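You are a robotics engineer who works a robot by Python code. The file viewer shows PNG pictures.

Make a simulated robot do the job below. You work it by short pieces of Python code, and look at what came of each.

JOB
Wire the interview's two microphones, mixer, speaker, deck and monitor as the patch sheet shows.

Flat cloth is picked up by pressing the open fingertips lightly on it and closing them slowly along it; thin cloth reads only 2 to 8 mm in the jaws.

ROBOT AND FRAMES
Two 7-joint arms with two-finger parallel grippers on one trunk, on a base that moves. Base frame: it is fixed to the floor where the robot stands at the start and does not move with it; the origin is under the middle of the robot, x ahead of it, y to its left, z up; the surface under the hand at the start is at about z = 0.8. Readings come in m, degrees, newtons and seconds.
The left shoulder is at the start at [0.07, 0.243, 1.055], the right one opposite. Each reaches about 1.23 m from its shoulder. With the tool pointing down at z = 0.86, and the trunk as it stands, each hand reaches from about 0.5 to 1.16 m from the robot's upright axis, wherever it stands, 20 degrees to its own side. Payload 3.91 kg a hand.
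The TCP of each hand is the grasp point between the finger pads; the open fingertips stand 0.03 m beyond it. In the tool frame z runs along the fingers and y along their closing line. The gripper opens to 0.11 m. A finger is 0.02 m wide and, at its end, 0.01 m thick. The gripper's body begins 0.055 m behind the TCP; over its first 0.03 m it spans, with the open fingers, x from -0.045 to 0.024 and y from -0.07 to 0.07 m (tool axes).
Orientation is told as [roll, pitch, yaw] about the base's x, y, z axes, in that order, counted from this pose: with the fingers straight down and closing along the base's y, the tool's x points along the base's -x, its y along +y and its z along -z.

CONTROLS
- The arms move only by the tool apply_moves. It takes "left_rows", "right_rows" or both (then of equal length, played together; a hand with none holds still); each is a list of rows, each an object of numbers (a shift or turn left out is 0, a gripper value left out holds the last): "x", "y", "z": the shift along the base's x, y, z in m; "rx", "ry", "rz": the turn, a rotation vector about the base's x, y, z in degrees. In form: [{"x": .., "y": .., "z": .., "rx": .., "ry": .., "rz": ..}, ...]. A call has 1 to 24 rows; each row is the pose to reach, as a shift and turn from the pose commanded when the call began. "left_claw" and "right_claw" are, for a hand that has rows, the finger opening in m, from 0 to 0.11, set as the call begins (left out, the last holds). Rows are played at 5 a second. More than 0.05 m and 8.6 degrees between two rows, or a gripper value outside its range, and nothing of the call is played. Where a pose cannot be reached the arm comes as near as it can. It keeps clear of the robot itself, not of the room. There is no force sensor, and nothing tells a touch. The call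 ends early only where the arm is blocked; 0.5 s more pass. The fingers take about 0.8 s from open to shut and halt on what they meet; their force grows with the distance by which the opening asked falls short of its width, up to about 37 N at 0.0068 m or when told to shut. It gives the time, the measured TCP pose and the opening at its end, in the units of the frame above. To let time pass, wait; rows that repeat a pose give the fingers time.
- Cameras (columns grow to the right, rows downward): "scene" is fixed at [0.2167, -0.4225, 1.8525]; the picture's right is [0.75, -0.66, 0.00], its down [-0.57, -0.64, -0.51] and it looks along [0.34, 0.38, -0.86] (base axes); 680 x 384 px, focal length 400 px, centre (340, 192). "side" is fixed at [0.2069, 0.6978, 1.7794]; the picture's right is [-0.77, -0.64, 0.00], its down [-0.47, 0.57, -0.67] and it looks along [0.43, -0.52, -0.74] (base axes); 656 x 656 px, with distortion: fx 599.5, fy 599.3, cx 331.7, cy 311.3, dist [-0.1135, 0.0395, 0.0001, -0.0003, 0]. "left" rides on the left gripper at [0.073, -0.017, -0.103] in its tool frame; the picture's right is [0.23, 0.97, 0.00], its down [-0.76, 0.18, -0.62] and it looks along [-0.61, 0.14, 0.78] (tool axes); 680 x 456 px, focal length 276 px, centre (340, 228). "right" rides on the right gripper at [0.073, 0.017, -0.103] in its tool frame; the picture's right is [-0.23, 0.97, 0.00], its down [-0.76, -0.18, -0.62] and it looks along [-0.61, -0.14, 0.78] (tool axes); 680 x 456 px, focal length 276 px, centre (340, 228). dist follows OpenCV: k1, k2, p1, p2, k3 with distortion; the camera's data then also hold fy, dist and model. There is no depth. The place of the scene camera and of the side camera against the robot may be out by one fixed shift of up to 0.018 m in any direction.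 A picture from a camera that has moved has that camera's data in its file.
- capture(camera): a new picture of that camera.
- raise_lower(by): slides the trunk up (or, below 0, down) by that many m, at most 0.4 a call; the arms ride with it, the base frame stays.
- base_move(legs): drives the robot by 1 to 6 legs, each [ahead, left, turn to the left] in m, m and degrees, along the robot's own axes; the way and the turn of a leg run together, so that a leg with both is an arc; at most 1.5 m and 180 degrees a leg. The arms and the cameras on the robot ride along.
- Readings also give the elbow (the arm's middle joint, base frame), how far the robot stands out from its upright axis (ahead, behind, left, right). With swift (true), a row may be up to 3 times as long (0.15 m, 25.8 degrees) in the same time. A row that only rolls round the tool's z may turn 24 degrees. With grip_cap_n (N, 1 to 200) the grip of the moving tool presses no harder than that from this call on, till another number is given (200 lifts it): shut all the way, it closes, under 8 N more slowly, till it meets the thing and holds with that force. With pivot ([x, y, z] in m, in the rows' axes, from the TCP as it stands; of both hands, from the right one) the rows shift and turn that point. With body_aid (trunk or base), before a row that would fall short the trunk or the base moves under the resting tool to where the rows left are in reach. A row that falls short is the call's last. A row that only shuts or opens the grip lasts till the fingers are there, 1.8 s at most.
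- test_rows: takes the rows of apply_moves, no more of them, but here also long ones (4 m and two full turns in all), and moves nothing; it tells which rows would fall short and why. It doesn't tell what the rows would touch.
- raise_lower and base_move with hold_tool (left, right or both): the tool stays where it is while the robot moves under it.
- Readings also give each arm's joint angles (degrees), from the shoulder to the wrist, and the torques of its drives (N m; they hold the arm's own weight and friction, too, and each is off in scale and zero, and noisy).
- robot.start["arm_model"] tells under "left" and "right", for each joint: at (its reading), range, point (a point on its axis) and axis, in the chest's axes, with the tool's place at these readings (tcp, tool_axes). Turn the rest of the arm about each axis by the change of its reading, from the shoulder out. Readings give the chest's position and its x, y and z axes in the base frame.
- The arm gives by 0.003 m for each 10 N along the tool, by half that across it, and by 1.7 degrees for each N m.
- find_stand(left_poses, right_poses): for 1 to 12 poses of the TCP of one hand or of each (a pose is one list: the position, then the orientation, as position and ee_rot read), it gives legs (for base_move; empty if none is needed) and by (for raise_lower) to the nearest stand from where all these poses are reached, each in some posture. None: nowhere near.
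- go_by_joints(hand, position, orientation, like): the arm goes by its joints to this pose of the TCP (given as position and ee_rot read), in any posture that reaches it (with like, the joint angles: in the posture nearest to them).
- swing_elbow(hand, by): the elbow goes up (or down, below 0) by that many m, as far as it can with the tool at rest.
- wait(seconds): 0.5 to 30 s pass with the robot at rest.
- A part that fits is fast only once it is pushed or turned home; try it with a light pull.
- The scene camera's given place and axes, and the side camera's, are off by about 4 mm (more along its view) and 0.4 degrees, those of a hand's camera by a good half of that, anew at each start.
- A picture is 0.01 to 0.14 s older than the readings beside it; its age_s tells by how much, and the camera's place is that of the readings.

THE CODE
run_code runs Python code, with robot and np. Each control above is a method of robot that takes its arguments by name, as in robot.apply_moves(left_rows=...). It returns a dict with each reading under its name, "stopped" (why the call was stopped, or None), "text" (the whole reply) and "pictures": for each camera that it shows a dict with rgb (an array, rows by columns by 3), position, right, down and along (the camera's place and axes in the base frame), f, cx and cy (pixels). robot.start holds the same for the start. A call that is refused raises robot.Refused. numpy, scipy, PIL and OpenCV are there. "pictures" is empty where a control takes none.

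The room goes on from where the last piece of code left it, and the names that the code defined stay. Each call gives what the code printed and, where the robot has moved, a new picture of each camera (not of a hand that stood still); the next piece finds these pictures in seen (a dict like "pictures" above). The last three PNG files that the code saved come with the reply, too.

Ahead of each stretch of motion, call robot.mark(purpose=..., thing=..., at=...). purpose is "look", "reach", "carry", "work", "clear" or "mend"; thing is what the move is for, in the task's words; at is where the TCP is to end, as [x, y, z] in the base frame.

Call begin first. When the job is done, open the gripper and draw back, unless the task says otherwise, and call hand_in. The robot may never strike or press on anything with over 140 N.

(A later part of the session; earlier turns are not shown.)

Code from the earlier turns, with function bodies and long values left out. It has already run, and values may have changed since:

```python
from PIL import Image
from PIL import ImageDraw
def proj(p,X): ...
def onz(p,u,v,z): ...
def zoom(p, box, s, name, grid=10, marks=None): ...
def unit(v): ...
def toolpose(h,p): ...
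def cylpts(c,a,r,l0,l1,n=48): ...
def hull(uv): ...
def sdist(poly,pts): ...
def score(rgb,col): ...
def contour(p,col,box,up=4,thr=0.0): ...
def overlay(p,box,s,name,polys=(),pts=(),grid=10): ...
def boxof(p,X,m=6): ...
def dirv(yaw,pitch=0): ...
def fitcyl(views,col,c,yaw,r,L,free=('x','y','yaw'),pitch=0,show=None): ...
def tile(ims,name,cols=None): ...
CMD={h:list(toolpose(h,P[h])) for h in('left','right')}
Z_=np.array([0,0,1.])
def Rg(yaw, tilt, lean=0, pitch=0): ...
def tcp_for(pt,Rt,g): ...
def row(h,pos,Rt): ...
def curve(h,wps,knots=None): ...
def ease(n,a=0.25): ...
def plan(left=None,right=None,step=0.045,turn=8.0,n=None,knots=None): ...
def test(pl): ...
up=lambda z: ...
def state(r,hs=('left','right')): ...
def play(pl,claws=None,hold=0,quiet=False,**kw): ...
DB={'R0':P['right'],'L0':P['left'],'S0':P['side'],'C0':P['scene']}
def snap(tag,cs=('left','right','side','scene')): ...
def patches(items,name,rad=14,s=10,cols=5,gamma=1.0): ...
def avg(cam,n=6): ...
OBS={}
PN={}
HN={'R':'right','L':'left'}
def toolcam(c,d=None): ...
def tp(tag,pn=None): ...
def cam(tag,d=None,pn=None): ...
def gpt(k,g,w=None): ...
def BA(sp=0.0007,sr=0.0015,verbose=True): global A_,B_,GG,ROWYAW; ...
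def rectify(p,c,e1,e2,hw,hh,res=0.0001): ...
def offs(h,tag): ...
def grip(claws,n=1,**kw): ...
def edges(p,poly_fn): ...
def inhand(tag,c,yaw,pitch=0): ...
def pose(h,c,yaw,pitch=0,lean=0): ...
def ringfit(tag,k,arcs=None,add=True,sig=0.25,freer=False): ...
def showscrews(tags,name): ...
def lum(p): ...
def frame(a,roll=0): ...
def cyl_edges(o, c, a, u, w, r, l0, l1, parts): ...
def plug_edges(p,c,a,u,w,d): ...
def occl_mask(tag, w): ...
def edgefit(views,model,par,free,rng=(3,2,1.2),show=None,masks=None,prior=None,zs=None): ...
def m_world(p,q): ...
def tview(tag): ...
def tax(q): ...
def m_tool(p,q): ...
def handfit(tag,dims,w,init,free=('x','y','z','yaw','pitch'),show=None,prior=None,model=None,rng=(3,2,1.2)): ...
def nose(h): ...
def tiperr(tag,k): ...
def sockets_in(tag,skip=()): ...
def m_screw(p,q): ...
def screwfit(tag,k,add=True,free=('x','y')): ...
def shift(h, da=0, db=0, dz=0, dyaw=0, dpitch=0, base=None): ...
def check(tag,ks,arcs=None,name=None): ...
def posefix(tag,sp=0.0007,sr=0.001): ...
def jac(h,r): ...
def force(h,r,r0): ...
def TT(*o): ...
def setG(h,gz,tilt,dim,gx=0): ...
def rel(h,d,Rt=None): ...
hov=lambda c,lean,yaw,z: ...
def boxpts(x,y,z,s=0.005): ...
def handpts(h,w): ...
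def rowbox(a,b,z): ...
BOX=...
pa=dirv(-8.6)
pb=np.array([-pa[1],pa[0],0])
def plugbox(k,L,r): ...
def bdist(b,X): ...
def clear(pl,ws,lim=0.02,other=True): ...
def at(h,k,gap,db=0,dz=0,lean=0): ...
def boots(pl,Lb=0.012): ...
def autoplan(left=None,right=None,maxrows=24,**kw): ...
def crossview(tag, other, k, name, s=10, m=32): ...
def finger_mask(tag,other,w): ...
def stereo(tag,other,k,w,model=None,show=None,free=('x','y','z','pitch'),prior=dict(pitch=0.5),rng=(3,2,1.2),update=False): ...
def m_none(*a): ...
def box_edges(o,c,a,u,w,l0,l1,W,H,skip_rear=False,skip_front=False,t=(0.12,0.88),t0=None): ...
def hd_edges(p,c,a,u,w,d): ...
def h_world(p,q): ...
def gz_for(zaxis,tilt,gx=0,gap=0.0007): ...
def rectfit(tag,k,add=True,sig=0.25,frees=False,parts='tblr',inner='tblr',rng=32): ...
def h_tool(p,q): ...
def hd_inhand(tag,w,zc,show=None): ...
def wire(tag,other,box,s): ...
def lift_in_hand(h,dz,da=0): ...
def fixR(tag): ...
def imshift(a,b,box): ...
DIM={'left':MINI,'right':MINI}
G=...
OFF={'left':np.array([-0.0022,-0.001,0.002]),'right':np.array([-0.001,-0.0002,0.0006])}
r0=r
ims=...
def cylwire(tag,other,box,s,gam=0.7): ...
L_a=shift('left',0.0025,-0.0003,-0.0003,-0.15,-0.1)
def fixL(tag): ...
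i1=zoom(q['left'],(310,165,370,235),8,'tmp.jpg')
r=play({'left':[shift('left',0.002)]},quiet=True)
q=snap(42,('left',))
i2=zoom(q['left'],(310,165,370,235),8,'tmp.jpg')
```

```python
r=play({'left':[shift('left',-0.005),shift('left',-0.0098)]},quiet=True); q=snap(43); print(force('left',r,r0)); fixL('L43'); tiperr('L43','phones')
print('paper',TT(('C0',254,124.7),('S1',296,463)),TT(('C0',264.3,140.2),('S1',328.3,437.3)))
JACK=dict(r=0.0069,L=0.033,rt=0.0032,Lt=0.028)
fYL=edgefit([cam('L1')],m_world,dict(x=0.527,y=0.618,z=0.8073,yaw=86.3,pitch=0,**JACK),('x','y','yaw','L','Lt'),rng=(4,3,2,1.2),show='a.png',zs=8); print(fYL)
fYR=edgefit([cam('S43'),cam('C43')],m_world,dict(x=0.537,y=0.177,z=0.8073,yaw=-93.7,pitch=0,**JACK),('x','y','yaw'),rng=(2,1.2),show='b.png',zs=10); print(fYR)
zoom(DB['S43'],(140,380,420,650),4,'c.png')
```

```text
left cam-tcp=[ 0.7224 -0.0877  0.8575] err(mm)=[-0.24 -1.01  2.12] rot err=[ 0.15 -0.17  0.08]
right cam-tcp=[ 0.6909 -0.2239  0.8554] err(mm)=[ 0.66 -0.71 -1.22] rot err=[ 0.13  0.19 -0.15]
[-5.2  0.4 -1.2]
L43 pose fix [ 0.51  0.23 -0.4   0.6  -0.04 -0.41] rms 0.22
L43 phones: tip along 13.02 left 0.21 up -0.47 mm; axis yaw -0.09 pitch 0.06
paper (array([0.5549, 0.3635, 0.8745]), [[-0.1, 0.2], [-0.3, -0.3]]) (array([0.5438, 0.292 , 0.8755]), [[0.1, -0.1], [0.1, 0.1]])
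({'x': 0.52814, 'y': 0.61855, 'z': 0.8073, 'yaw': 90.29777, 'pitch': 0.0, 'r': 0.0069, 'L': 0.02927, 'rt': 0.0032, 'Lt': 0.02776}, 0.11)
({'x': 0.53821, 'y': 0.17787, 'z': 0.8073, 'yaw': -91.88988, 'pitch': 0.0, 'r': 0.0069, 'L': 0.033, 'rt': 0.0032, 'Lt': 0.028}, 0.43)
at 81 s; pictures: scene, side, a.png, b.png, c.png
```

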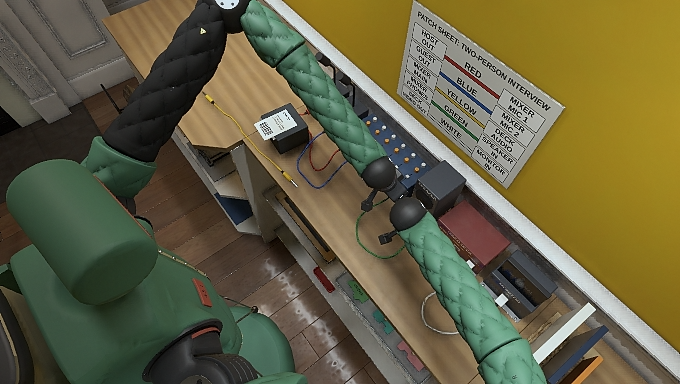

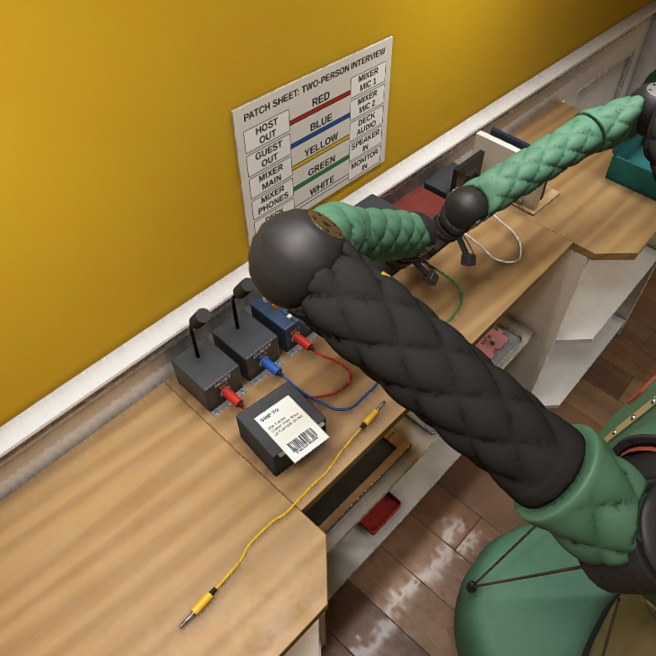

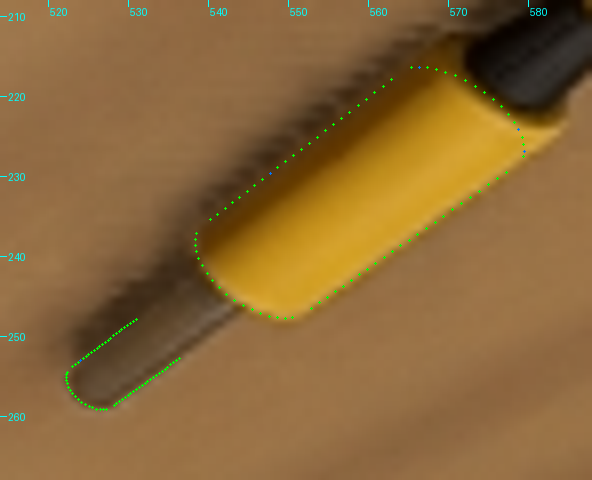

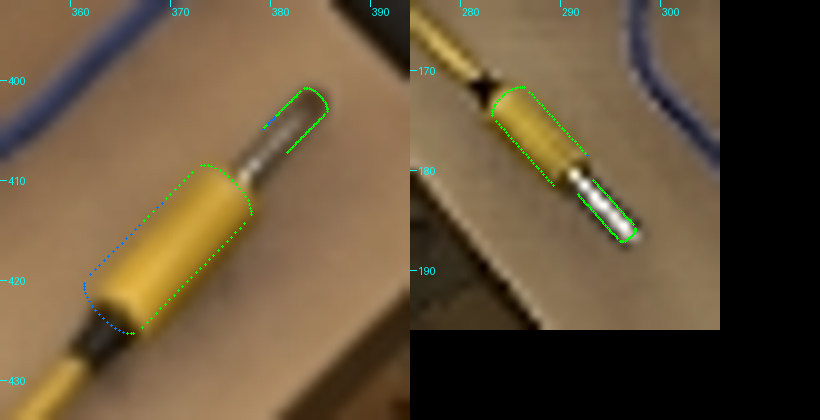

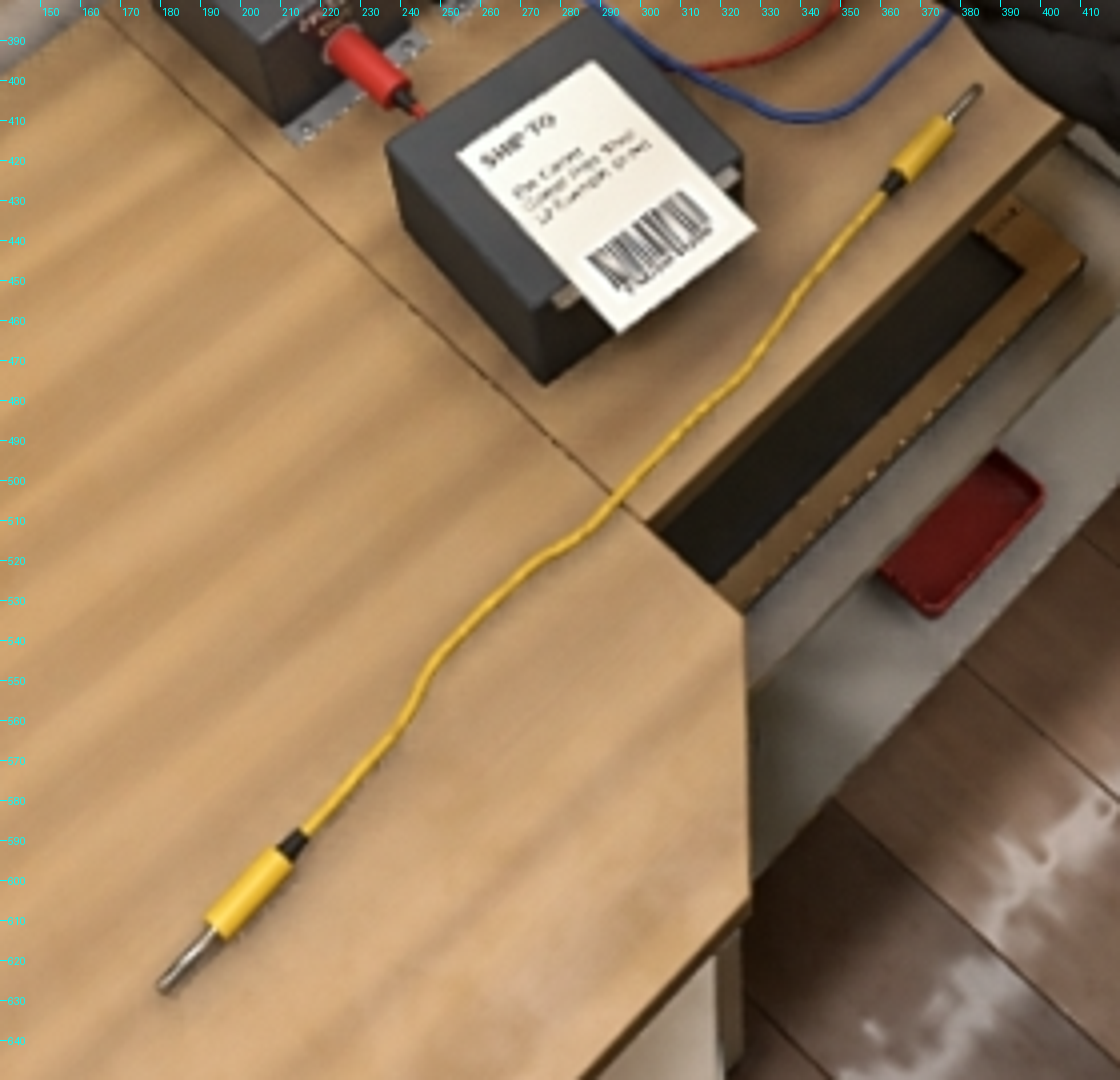

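```python
print([onz(cam('L17'),*uv,0.0) for uv in[(570,162),(520,222),(628,197)]])
BOX['paper']=(np.array([0.602,0.32,0.875]),np.stack([pa,pb,Z_]),np.array([0.055,0.038,0.002])); BOX['p_phones']=plugbox('phones',0.039,0.006)
lift_in_hand('right',0.0003,-0.0003)
DESK=0.8004
JACK=dict(r=0.0069,L=0.035,rt=0.0032,Lt=0.028)
gzY=gz_for(0.0069,15,0,gap=0.001); print(gzY); setG('left',gzY,15,JACK,0)
YLc=np.array([0.528,0.616,DESK+0.0069]); OFF['right']=np.array([-0.0013,-0.0002,0.0012])
Rp=at('right','speaker',0.005)
pl=autoplan(left=[rel('left',[-0.02,0.002,0.04]),pose('left',(0.665,0.0,0.905),8),pose('left',(0.58,0.30,0.925),48),pose('left',(0.535,0.56,0.895),82),pose('left',YLc+up(0.045),89)],
            right=[tuple(CMD['right']),shift('right',0.0,0.008),at('right','speaker',0.008,db=-0.008),at('right','speaker',0.0055,db=-0.001),Rp],step=0.048,turn=8.3)
print(len(pl['left']),test(pl)); clear(pl,dict(left=0.024,right=0.01))
```

```text
[array([-0.4272,  0.6598,  0.    ]), array([-0.4994,  1.1016,  0.    ]), array([-0.8542,  0.8126,  0.    ])]
0.025837387863676176
23 every row is in reach
clearances mm (row): {'left finger mixer': (np.float64(12.8), 0), 'left finger p_phones': (np.float64(5.6), 0), 'left body speaker': (np.float64(16.8), 0), 'hands': (np.float64(17.5), 0)}
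at 81 s; pictures: scene, side
```

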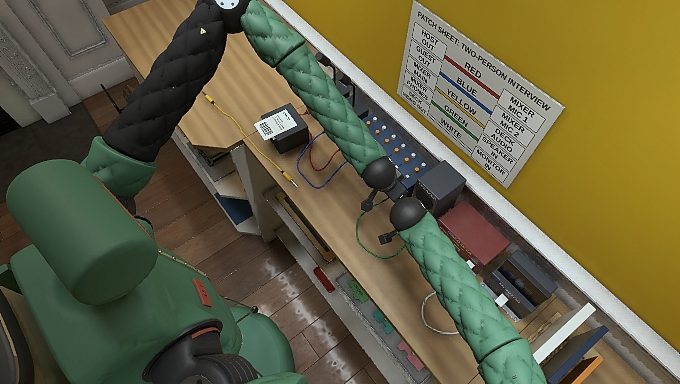

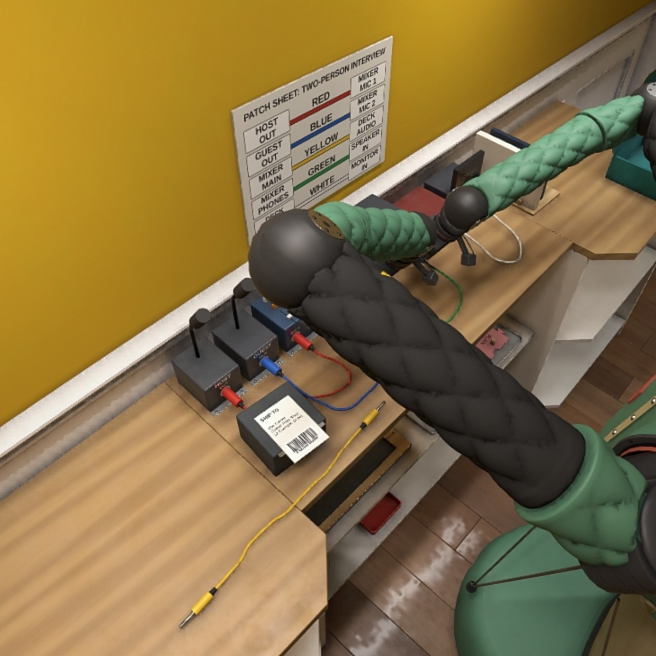

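```python
robot.mark(purpose='clear',thing='green cable, left plug',at=pl['left'][3][0].tolist())
grip(dict(left=0.026),quiet=True)
robot.mark(purpose='carry',thing='green cable to speaker in (left hand on to the yellow cable)',at=Rp[0].tolist())
r=play(pl); q=snap(44); r0=r
ims=check('R44',['main','audio'],{'speaker':[(-20,90)]})+[rectfit('R44','vin',sig=0.2)[0]]; tile(ims,'a.png'); showscrews(['R44'],'b.png')
posefix('R44'); tiperr('R44','speaker'); cylwire('R44','R44',(305,145,365,235),10).save('c.png')
```

```text
t 87.1 chest [0.0067, 0.0024, 1.0608] pics []
left: w=0.0263 elbow=[0.0737, 0.7797, 1.0435] j=[123.0, 94.2, -121.1, 124.7, 75.9, -100.0, 118.7] tq=[18.49, -22.35, 18.21, 2.66, -0.37, -0.31, -0.59]
right: w=0.01 elbow=[0.4429, -0.6294, 1.1495] j=[105.2, 48.8, -111.3, 125.0, -113.3, 72.4, -95.0] tq=[47.93, -5.25, 9.86, -1.66, -0.57, 0.67, 0.32]
left cam-tcp=[0.528  0.6092 0.8769] err(mm)=[-2.07 -1.1   1.69] rot err=[-0.12  0.17 -0.09]
right cam-tcp=[ 0.6997 -0.174   0.8557] err(mm)=[-1.33 -0.27 -0.01] rot err=[ 0.07  0.04 -0.08]
R44 pose fix [-0.22  0.74  0.69 -1.04  0.02 -0.05] rms 0.59
R44 speaker: tip along -5.31 left 0.61 up -0.54 mm; axis yaw -0.08 pitch -0.04
at 87 s; pictures: scene, right, left, side, a.png, b.png, c.png
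```

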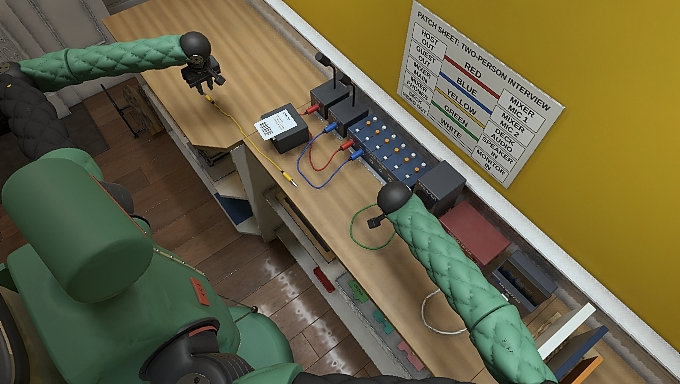

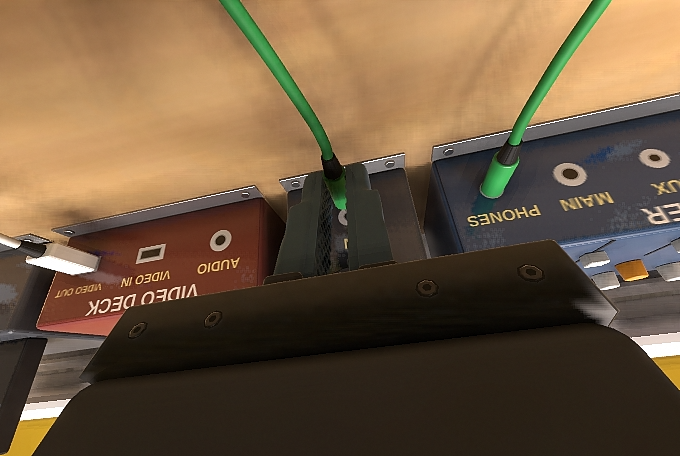

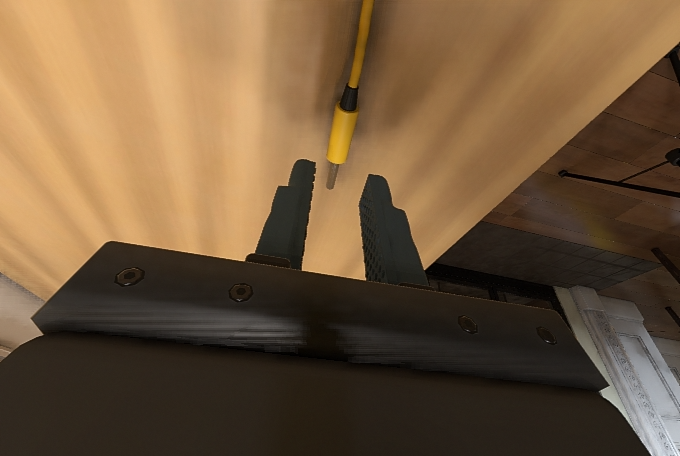

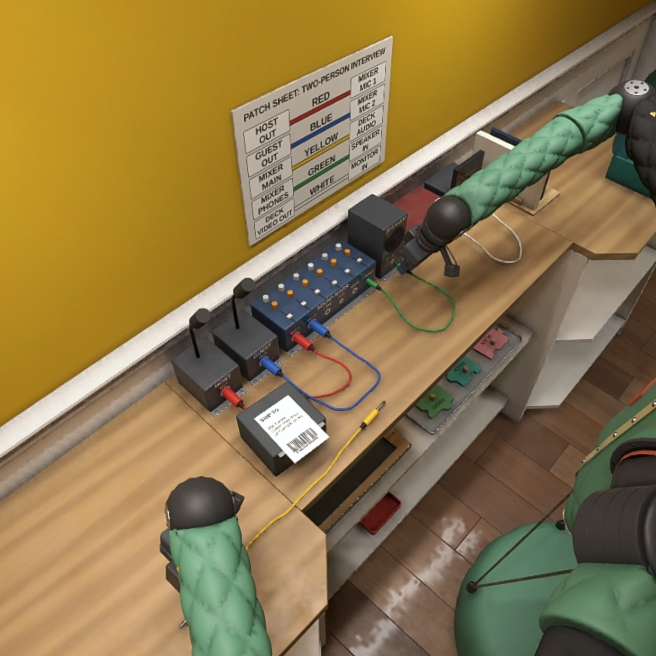

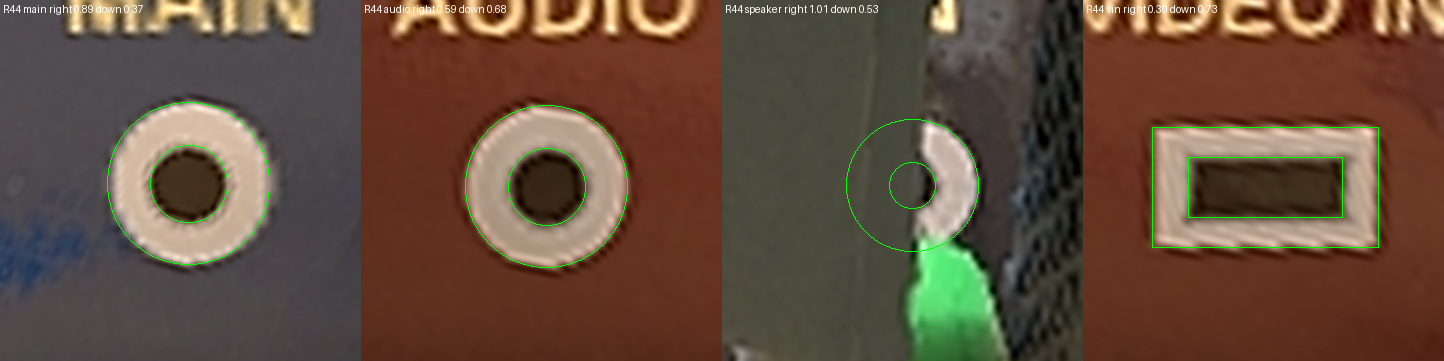

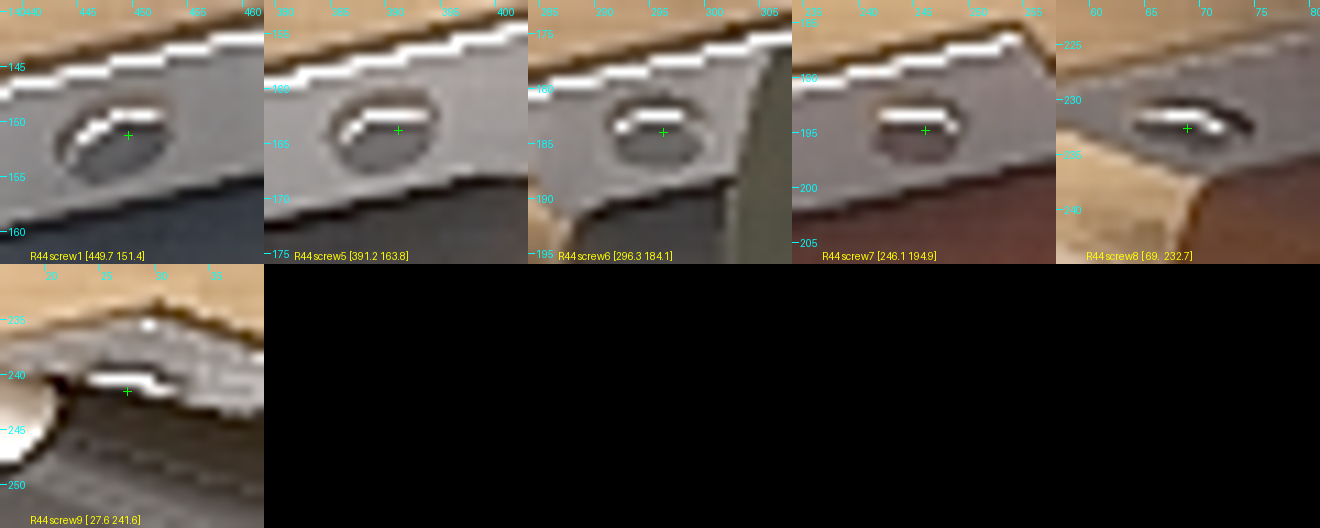

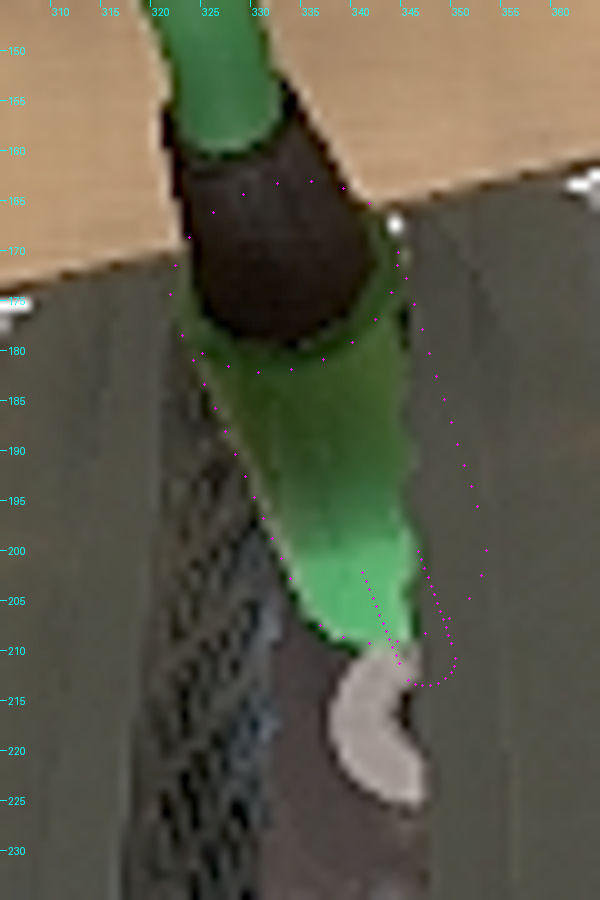

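```python
for k,v in {('R44','screw1'):(448.4,151.5),('R44','screw5'):(389.7,163.9),('R44','screw6'):(295.8,183.9),('R44','screw7'):(245.5,194.9),('R44','screw8'):(69.5,232.5)}.items(): OBS[k]=(*v,0.4)
robot.mark(purpose='work',thing='green cable into speaker in',at=shift('right',0.0183)[0].tolist())
R_a=shift('right',0.002,-0.0008,0.0005)
r=play({'right':[R_a]+[shift('right',d,base=R_a) for d in(0.0015,0.0038,0.0062,0.0088)]},quiet=True); q=snap(45,('right',)); F=force('right',r,r0); print(F)
def fixR(tag):
    ims=check(tag,['main','audio'])+[rectfit(tag,'vin',sig=0.2)[0]]; posefix(tag); return ims
fixR('R45'); e=tiperr('R45','speaker'); ims=[zoom(q['right'],(310,165,370,235),7,'tmp.jpg')]
if e[0]>0.003 and abs(e[1])<0.001 and abs(e[2])<0.0012:
    d=0.013-e[0]+0.0055
    r=play({'right':[shift('right',x) for x in(0.003,0.007,d-0.0025,d)]},quiet=True); q=snap(46,('right',)); print(force('right',r,r0)); fixR('R46'); tiperr('R46','speaker'); ims.append(zoom(q['right'],(310,165,370,235),7,'tmp.jpg'))
tile(ims,'a.png')
```

```text
right cam-tcp=[ 0.7093 -0.1747  0.8567] err(mm)=[-2.46  0.59  0.54] rot err=[ 0.13  0.16 -0.23]
[1.2 0.7 2.5]
R45 pose fix [ 0.25  0.02  0.71 -2.45  0.04  1.03] rms 0.45
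R45 speaker: tip along 4.77 left -0.18 up 0.44 mm; axis yaw -0.17 pitch -0.16
right cam-tcp=[ 0.7175 -0.1754  0.8588] err(mm)=[-7.94  0.72  2.64] rot err=[-0.11  1.17 -0.12]
[22.4  0.4  5.8]
R46 pose fix [-0.16  0.29 -0.91  0.12  0.04 -0.15] rms 0.16
R46 speaker: tip along 12.16 left -0.20 up 0.23 mm; axis yaw -0.13 pitch -1.16
at 90 s; pictures: scene, right, side, a.png
```

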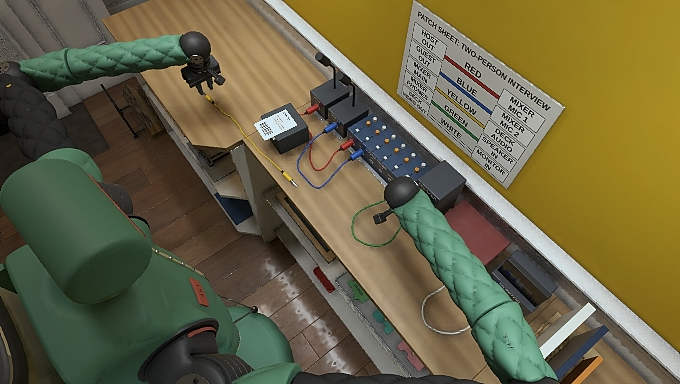

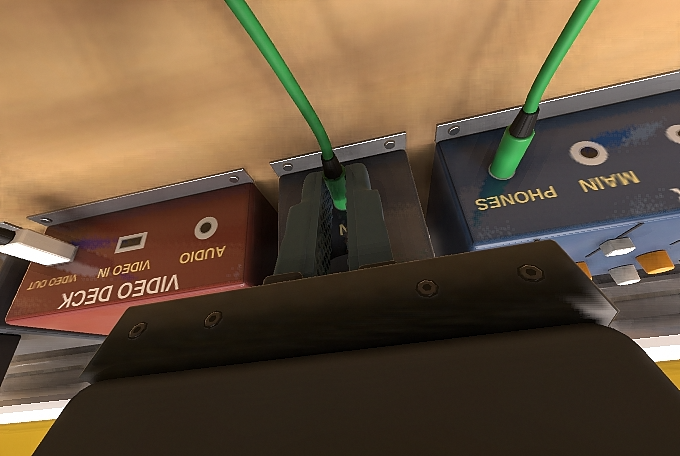

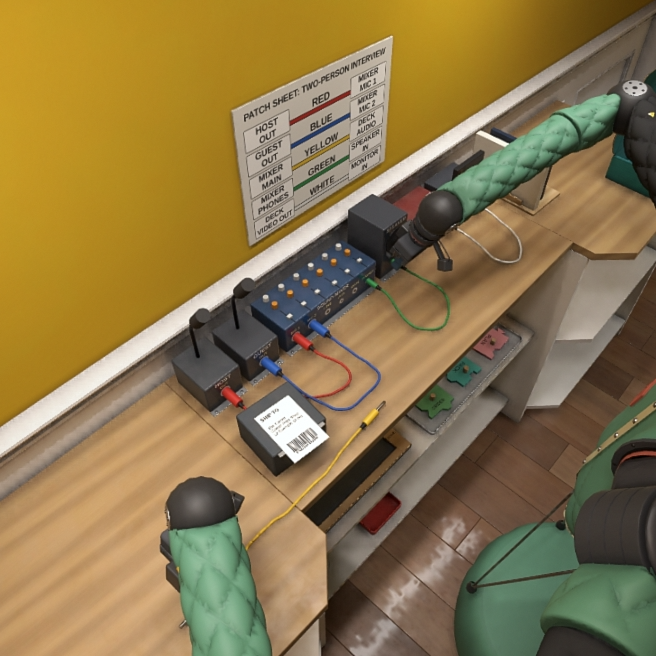

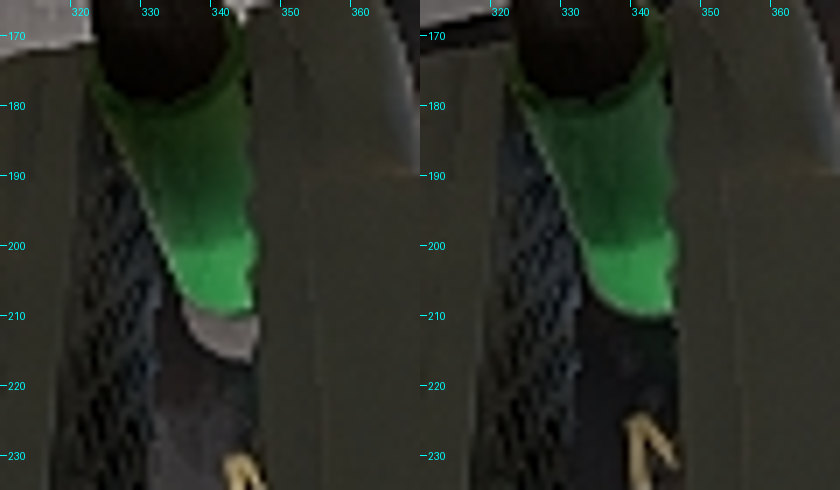

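```python
r=play({'right':[shift('right',-0.005),shift('right',-0.0098)]},quiet=True); q=snap(47); print(force('right',r,r0)); fixR('R47'); tiperr('R47','speaker'); zoom(q['right'],(310,165,370,235),7,'a.png')
fYL=edgefit([cam('L47')],m_world,dict(x=0.528,y=0.616,z=DESK+0.0069,yaw=89,pitch=0,**JACK),('x','y','yaw','r','L','Lt','rt'),rng=(5,4,3,2,1.2),show='b.png',zs=8); print(fYL)
BOX['p_spk']=plugbox('speaker',0.039,0.006)
GR_=(G['right'],DIM['right'])
gzYR=gz_for(0.0069,20,-0.002,gap=0.002); print(gzYR); setG('right',gzYR,20,JACK,-0.002)
YRc=np.array([0.538,0.177,DESK+0.0069])
pl=autoplan(right=[rel('right',[-0.022,0.001,0.038]),pose('right',(0.655,-0.11,0.895),-16),pose('right',(0.555,0.11,0.885),-78,0,4),pose('right',hov(YRc,4,-93,0.045),-93,0,4)],step=0.047,turn=8.3)
print(len(pl['right']),test(pl)); clear(pl,dict(left=0.026,right=0.026),lim=0.025); clear({'right':[pose('right',YRc,-93,0,4)]},dict(left=0.026,right=0.026),lim=0.03)
print(robot.test_rows(right_rows=[row('right',*x) for x in(pl['right'][6],pl['right'][-1],pose('right',YRc,-93,0,4))])['text'])
clear({'left':[at('left','main',-0.028)],'right':[at('right','audio',-0.028,lean=10)]},dict(left=0.026,right=0.026),lim=0.03)
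```

```text
left cam-tcp=[0.5297 0.6097 0.8772] err(mm)=[-0.42 -0.61  1.94] rot err=[-0.16  0.23  0.06]
right cam-tcp=[ 0.717  -0.1757  0.8559] err(mm)=[ 1.29 -0.17 -0.28] rot err=[-0.11  0.01 -0.2 ]
[-3.8  0.7  1. ]
R47 pose fix [-0.2   0.57  1.3   0.63 -0.08 -0.29] rms 0.18
R47 speaker: tip along 12.08 left -0.23 up 0.32 mm; axis yaw -0.22 pitch -0.00
({'x': 0.5292, 'y': 0.61775, 'z': 0.8073, 'yaw': 90.72489, 'pitch': 0.0, 'r': 0.00688, 'L': 0.02956, 'rt': 0.00298, 'Lt': 0.02824}, 0.2)
0.028371186608929358
17 every row is in reach
clearances mm (row): {'right finger speaker': (np.float64(14.0), 0), 'right finger p_spk': (np.float64(5.9), 0), 'right body speaker': (np.float64(18.0), 0)}
clearances mm (row): {'right finger desk': (np.float64(1.7), 0), 'right body printer': (np.float64(30.0), 0), 'right cam printer': (np.float64(19.7), 0), 'right cam paper': (np.float64(12.8), 0)}
every row is in reach
clearances mm (row): {'left finger mixer': (np.float64(8.0), 0), 'left finger desk': (np.float64(26.9), 0), 'left finger p_phones': (np.float64(14.5), 0), 'right finger speaker': (np.float64(27.7), 0), 'right finger deck': (np.float64(10.6), 0), 'right finger desk': (np.float64(24.5), 0), 'right body speaker': (np.float64(9.9), 0)}
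at 90 s; pictures: scene, side, a.png, b.png
```

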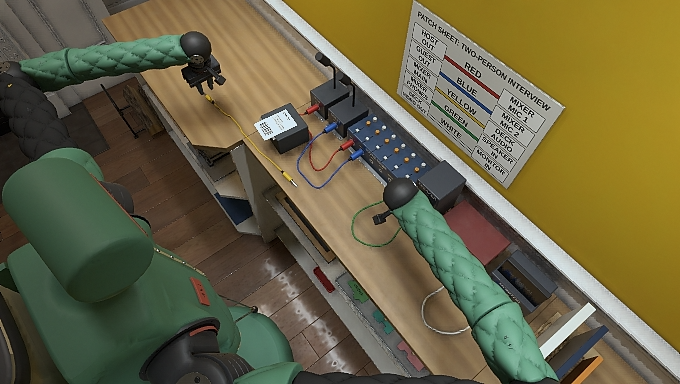

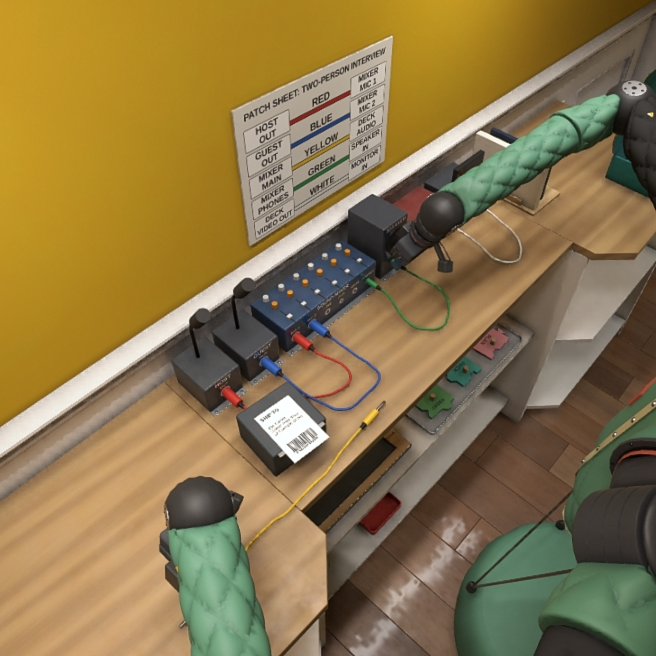

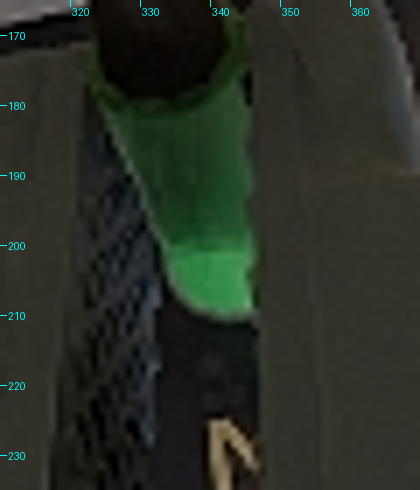

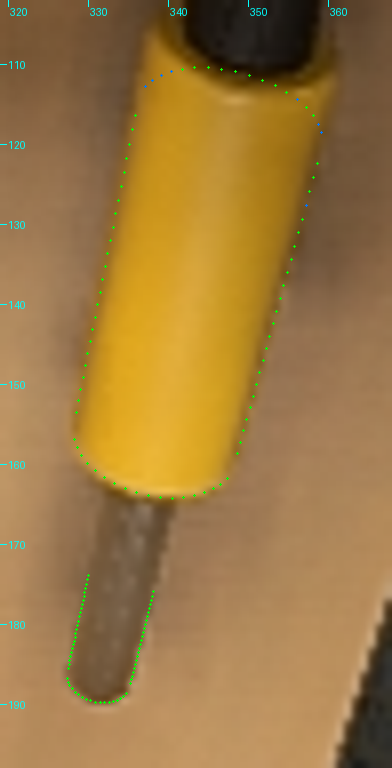

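```python
robot.mark(purpose='clear',thing='green cable, right plug',at=pl['right'][3][0].tolist())
grip(dict(right=0.026),quiet=True)
robot.mark(purpose='reach',thing='yellow cable, both plugs',at=pose('right',YRc,-93,0,4)[0].tolist())
r=play(pl); q=snap(48)
def j_edges(p,c,a,u,w,d):
    o=p['position']; hl=d['L']/2
    return cyl_edges(o,c,a,u,w,d['r'],-hl,hl,'sf')+cyl_edges(o,c,a,u,w,d['rt'],hl+0.35*d['Lt'],hl+d['Lt']-0.003,'s')+cyl_edges(o,c,a,u,w,d['rt']*0.8,hl,hl+d['Lt'],'f')
def j_world(p,q):
    a,u,w=frame(dirv(q['yaw'],q['pitch'])); return j_edges(p,np.array([q['x'],q['y'],q['z']]),a,u,w,q)
def j_tool(p,q):
    a=tax(q); u=unit(np.array([0,1.,0])-a*a[1]); w=np.cross(a,u); return j_edges(p,np.array([q['x'],q['y'],q['z']]),a,u,w,q)
JACK=dict(r=0.0069,L=0.035,rt=0.0031,Lt=0.0285)
fYL=edgefit([cam('L48')],j_world,dict(x=0.529,y=0.615,z=DESK+0.0069,yaw=90.7,pitch=0,**JACK),('x','y','yaw','r','Lt','rt'),rng=(4,3,2,1.2),show='a.png',zs=8); print(fYL)
fYR=edgefit([cam('R48')],j_world,dict(x=0.538,y=0.177,z=DESK+0.0069,yaw=-93,pitch=0,**JACK),('x','y','yaw','r','Lt','rt'),rng=(6,4,3,2,1.2),show='b.png',zs=8); print(fYR)
print(sockets_in('R48'))
```

```text
t 94.7 chest [0.0071, 0.0069, 1.0594] pics []
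right: w=0.0262 elbow=[0.592, -0.2281, 1.1911] j=[105.1, 2.4, -102.7, 109.4, -77.7, 94.0, 17.6] tq=[55.41, 1.13, 10.8, -3.78, -0.18, 0.73, 0.46]
left cam-tcp=[0.5273 0.6092 0.8781] err(mm)=[-2.83 -1.13  2.89] rot err=[-0.12  0.16  0.01]
right cam-tcp=[0.5332 0.1884 0.8779] err(mm)=[-1.77 -0.63  1.  ] rot err=[ 0.08 -0.08 -0.19]
({'x': 0.52777, 'y': 0.61534, 'z': 0.8073, 'yaw': 90.79293, 'pitch': 0.0, 'r': 0.00678, 'L': 0.035, 'rt': 0.00301, 'Lt': 0.02873}, 0.19)
({'x': 0.53603, 'y': 0.17792, 'z': 0.8073, 'yaw': -88.95027, 'pitch': 0.0, 'r': 0.00666, 'L': 0.035, 'rt': 0.00311, 'Lt': 0.02912}, 0.11)
[('line', array([621., 193.])), ('aux', array([593., 219.]))]
at 95 s; pictures: scene, right, side, a.png, b.png
```

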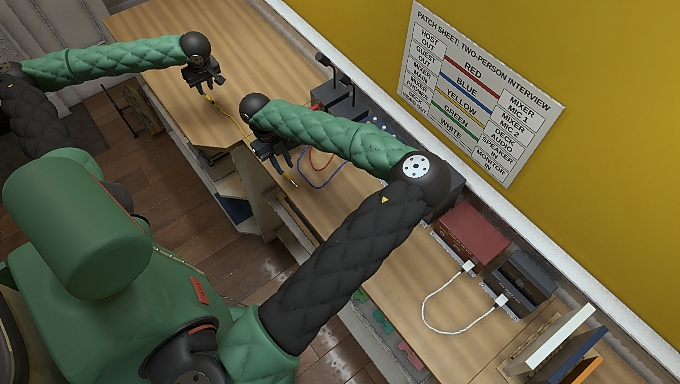

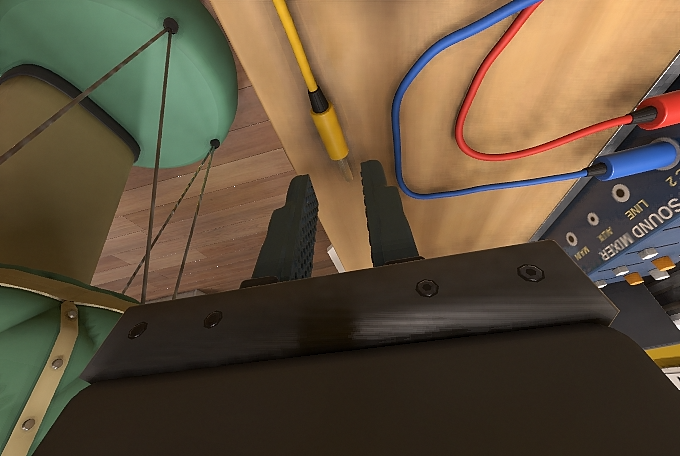

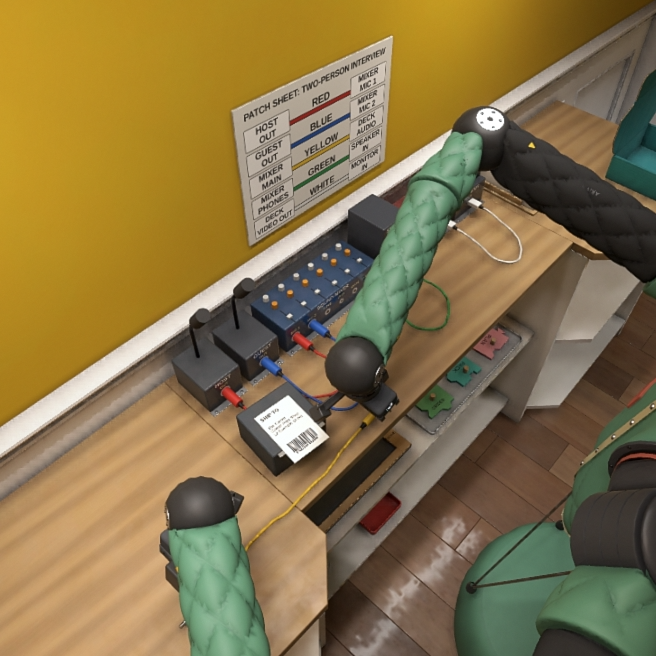

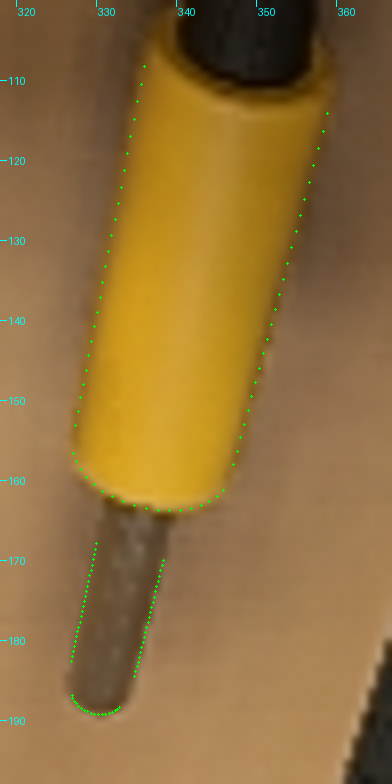

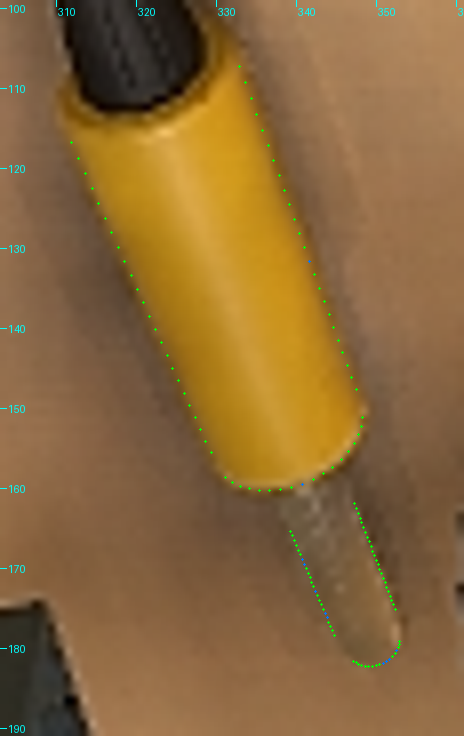

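```python
import inspect
from PIL import Image
Image.fromarray(DB['S48']['rgb']).resize((1312,1312),Image.LANCZOS).save('a.png') if 'S48' in DB else print('no S48')
Image.fromarray(np.vstack([DB['L48']['rgb'],DB['R48']['rgb']])).save('b.png')
print([k for k in DB if k.endswith('48') or k.endswith('47')])
```

```text
['L47', 'R47', 'S47', 'C47', 'L48', 'R48', 'S48', 'C48']
at 95 s; pictures: a.png, b.png
```

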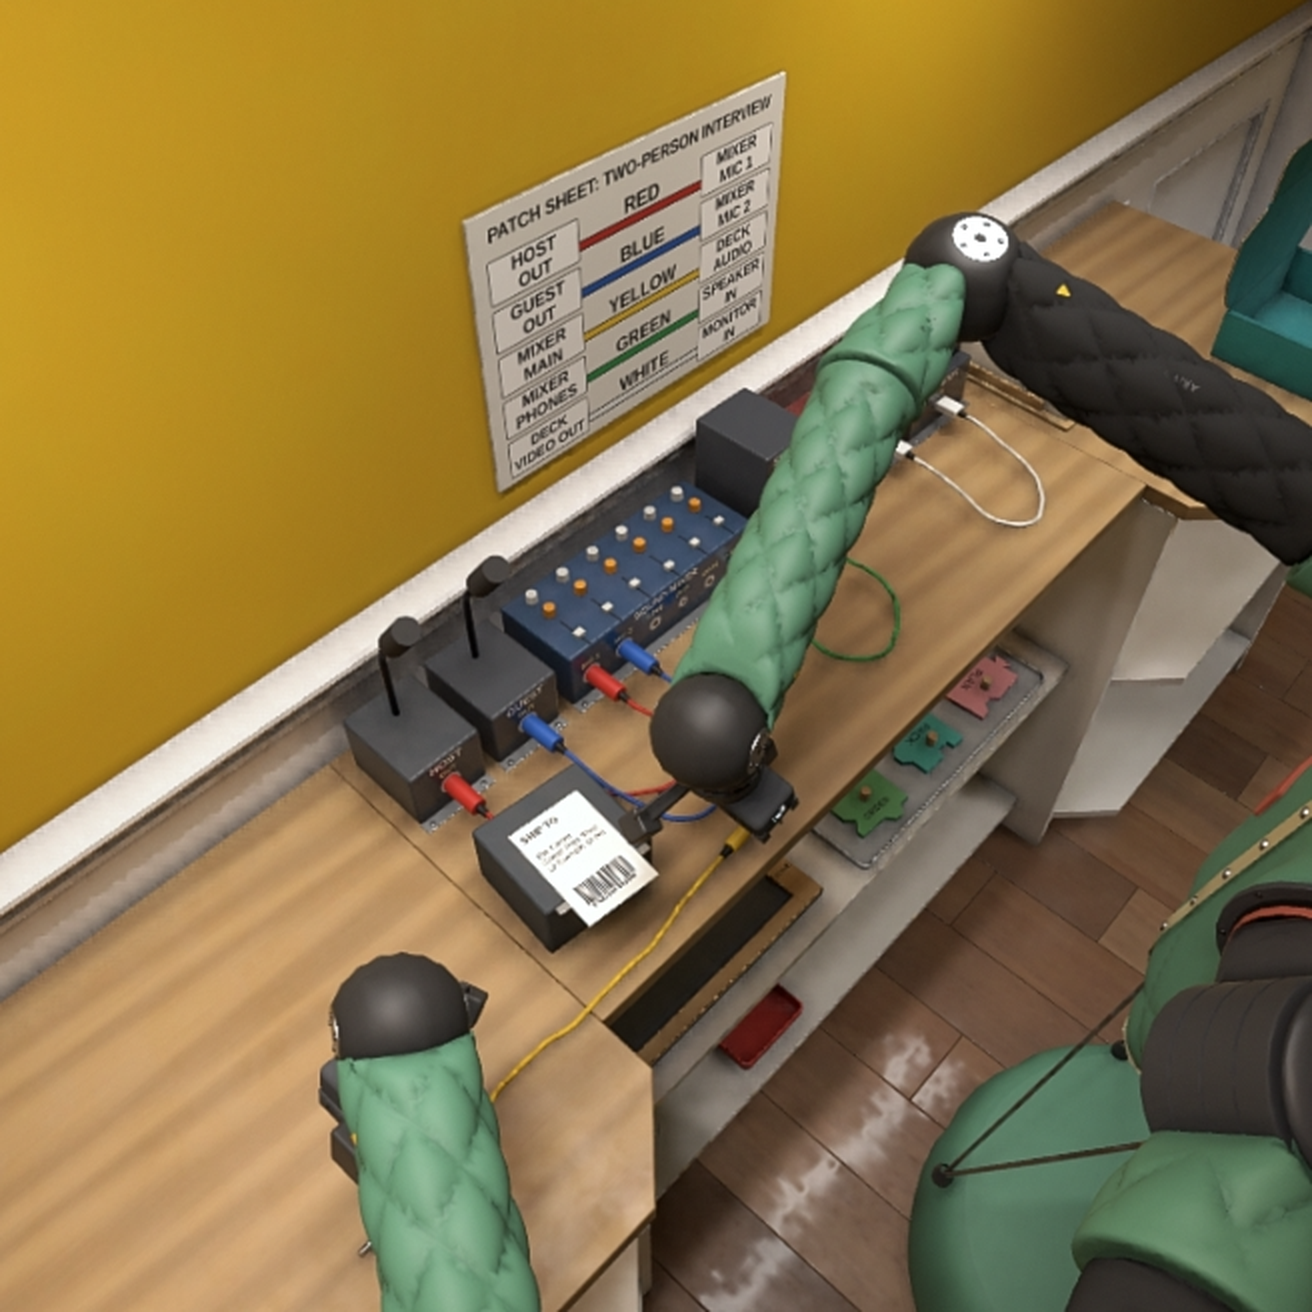

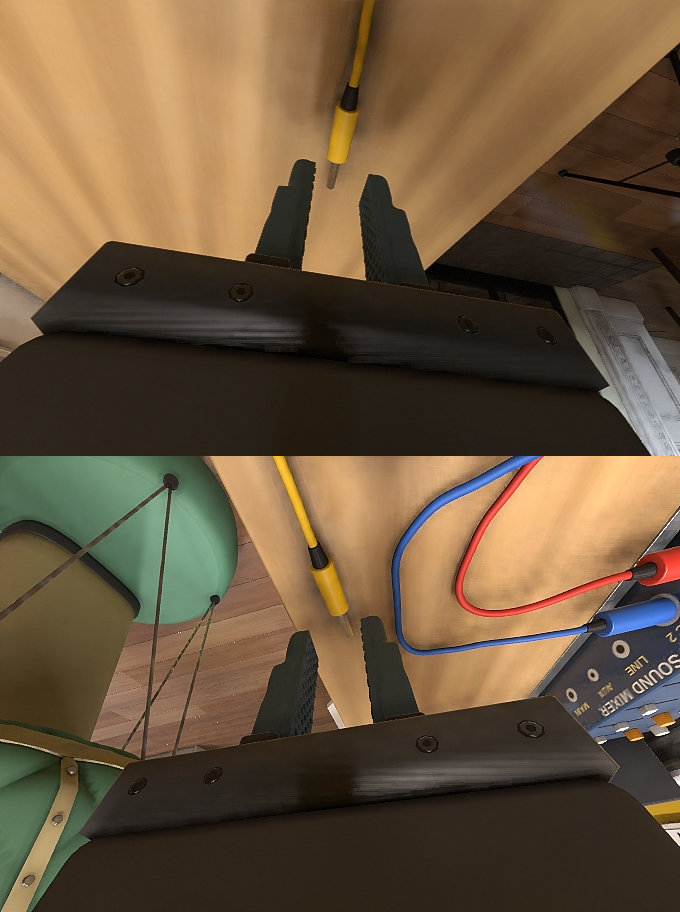

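```python
DIM['left']=dict(JACK); DIM['right']=dict(JACK)
print(offs('left','L48'),offs('right','R48'), PN.get('R48'))
ims=check('R48',['line','aux','main'])
posefix('R48')
print(offs('right','R48'))
tile(ims).save('a.png') if hasattr(tile(ims),'save') else None
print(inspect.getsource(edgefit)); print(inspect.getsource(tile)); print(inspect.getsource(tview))
```

```text
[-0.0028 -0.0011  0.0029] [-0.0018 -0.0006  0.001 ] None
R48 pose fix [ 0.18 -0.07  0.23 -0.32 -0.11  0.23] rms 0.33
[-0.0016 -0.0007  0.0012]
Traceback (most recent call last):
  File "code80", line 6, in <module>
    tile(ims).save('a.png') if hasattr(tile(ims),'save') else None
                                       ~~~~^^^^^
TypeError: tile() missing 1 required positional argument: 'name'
at 95 s; pictures: none, as the robot has not moved
```

```python
def wview(tag):
    q=dict(cam(tag)); q['rgb']=DB[tag]['rgb']; return q
fR=edgefit([wview('R48')],j_world,fYR[0],('x','y','yaw','r','Lt'),masks=[occl_mask('R48',0.026)],show='a.png'); print(fR)
fL=edgefit([wview('L48')],j_world,fYL[0],('x','y','yaw','r','Lt'),masks=[occl_mask('L48',0.026)],show='b.png'); print(fL)
OFF={'left':offs('left','L48'),'right':offs('right','R48')}
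qL,qR=fL[0],fR[0]
pl=plan([pose('left',(qL['x'],qL['y'],0.8073),qL['yaw'])],[pose('right',(qR['x'],qR['y'],0.8073),qR['yaw'],0,4)],step=0.02)
print(len(pl['left']),test(pl)); clear(pl,dict(left=0.026,right=0.026)); boots(pl)
print(pl['left'][-1][0],pl['right'][-1][0])
```

```text
({'x': 0.53618, 'y': 0.17761, 'z': 0.8073, 'yaw': -88.93205, 'pitch': 0.0, 'r': 0.00666, 'L': 0.035, 'rt': 0.00311, 'Lt': 0.02912}, 0.1)
({'x': 0.52774, 'y': 0.61529, 'z': 0.8073, 'yaw': 90.74672, 'pitch': 0.0, 'r': 0.00681, 'L': 0.035, 'rt': 0.00301, 'Lt': 0.02876}, 0.17)
3 every row is in reach
clearances mm (row): {'left finger desk': (np.float64(2.1), 2), 'right finger desk': (np.float64(1.7), 2), 'right cam paper': (np.float64(12.8), 2)}
boot to boot [0.38, 0.38, 0.379]
[0.5307 0.6097 0.8294] [0.5357 0.1899 0.832 ]
at 95 s; pictures: scene, side, a.png, b.png
```

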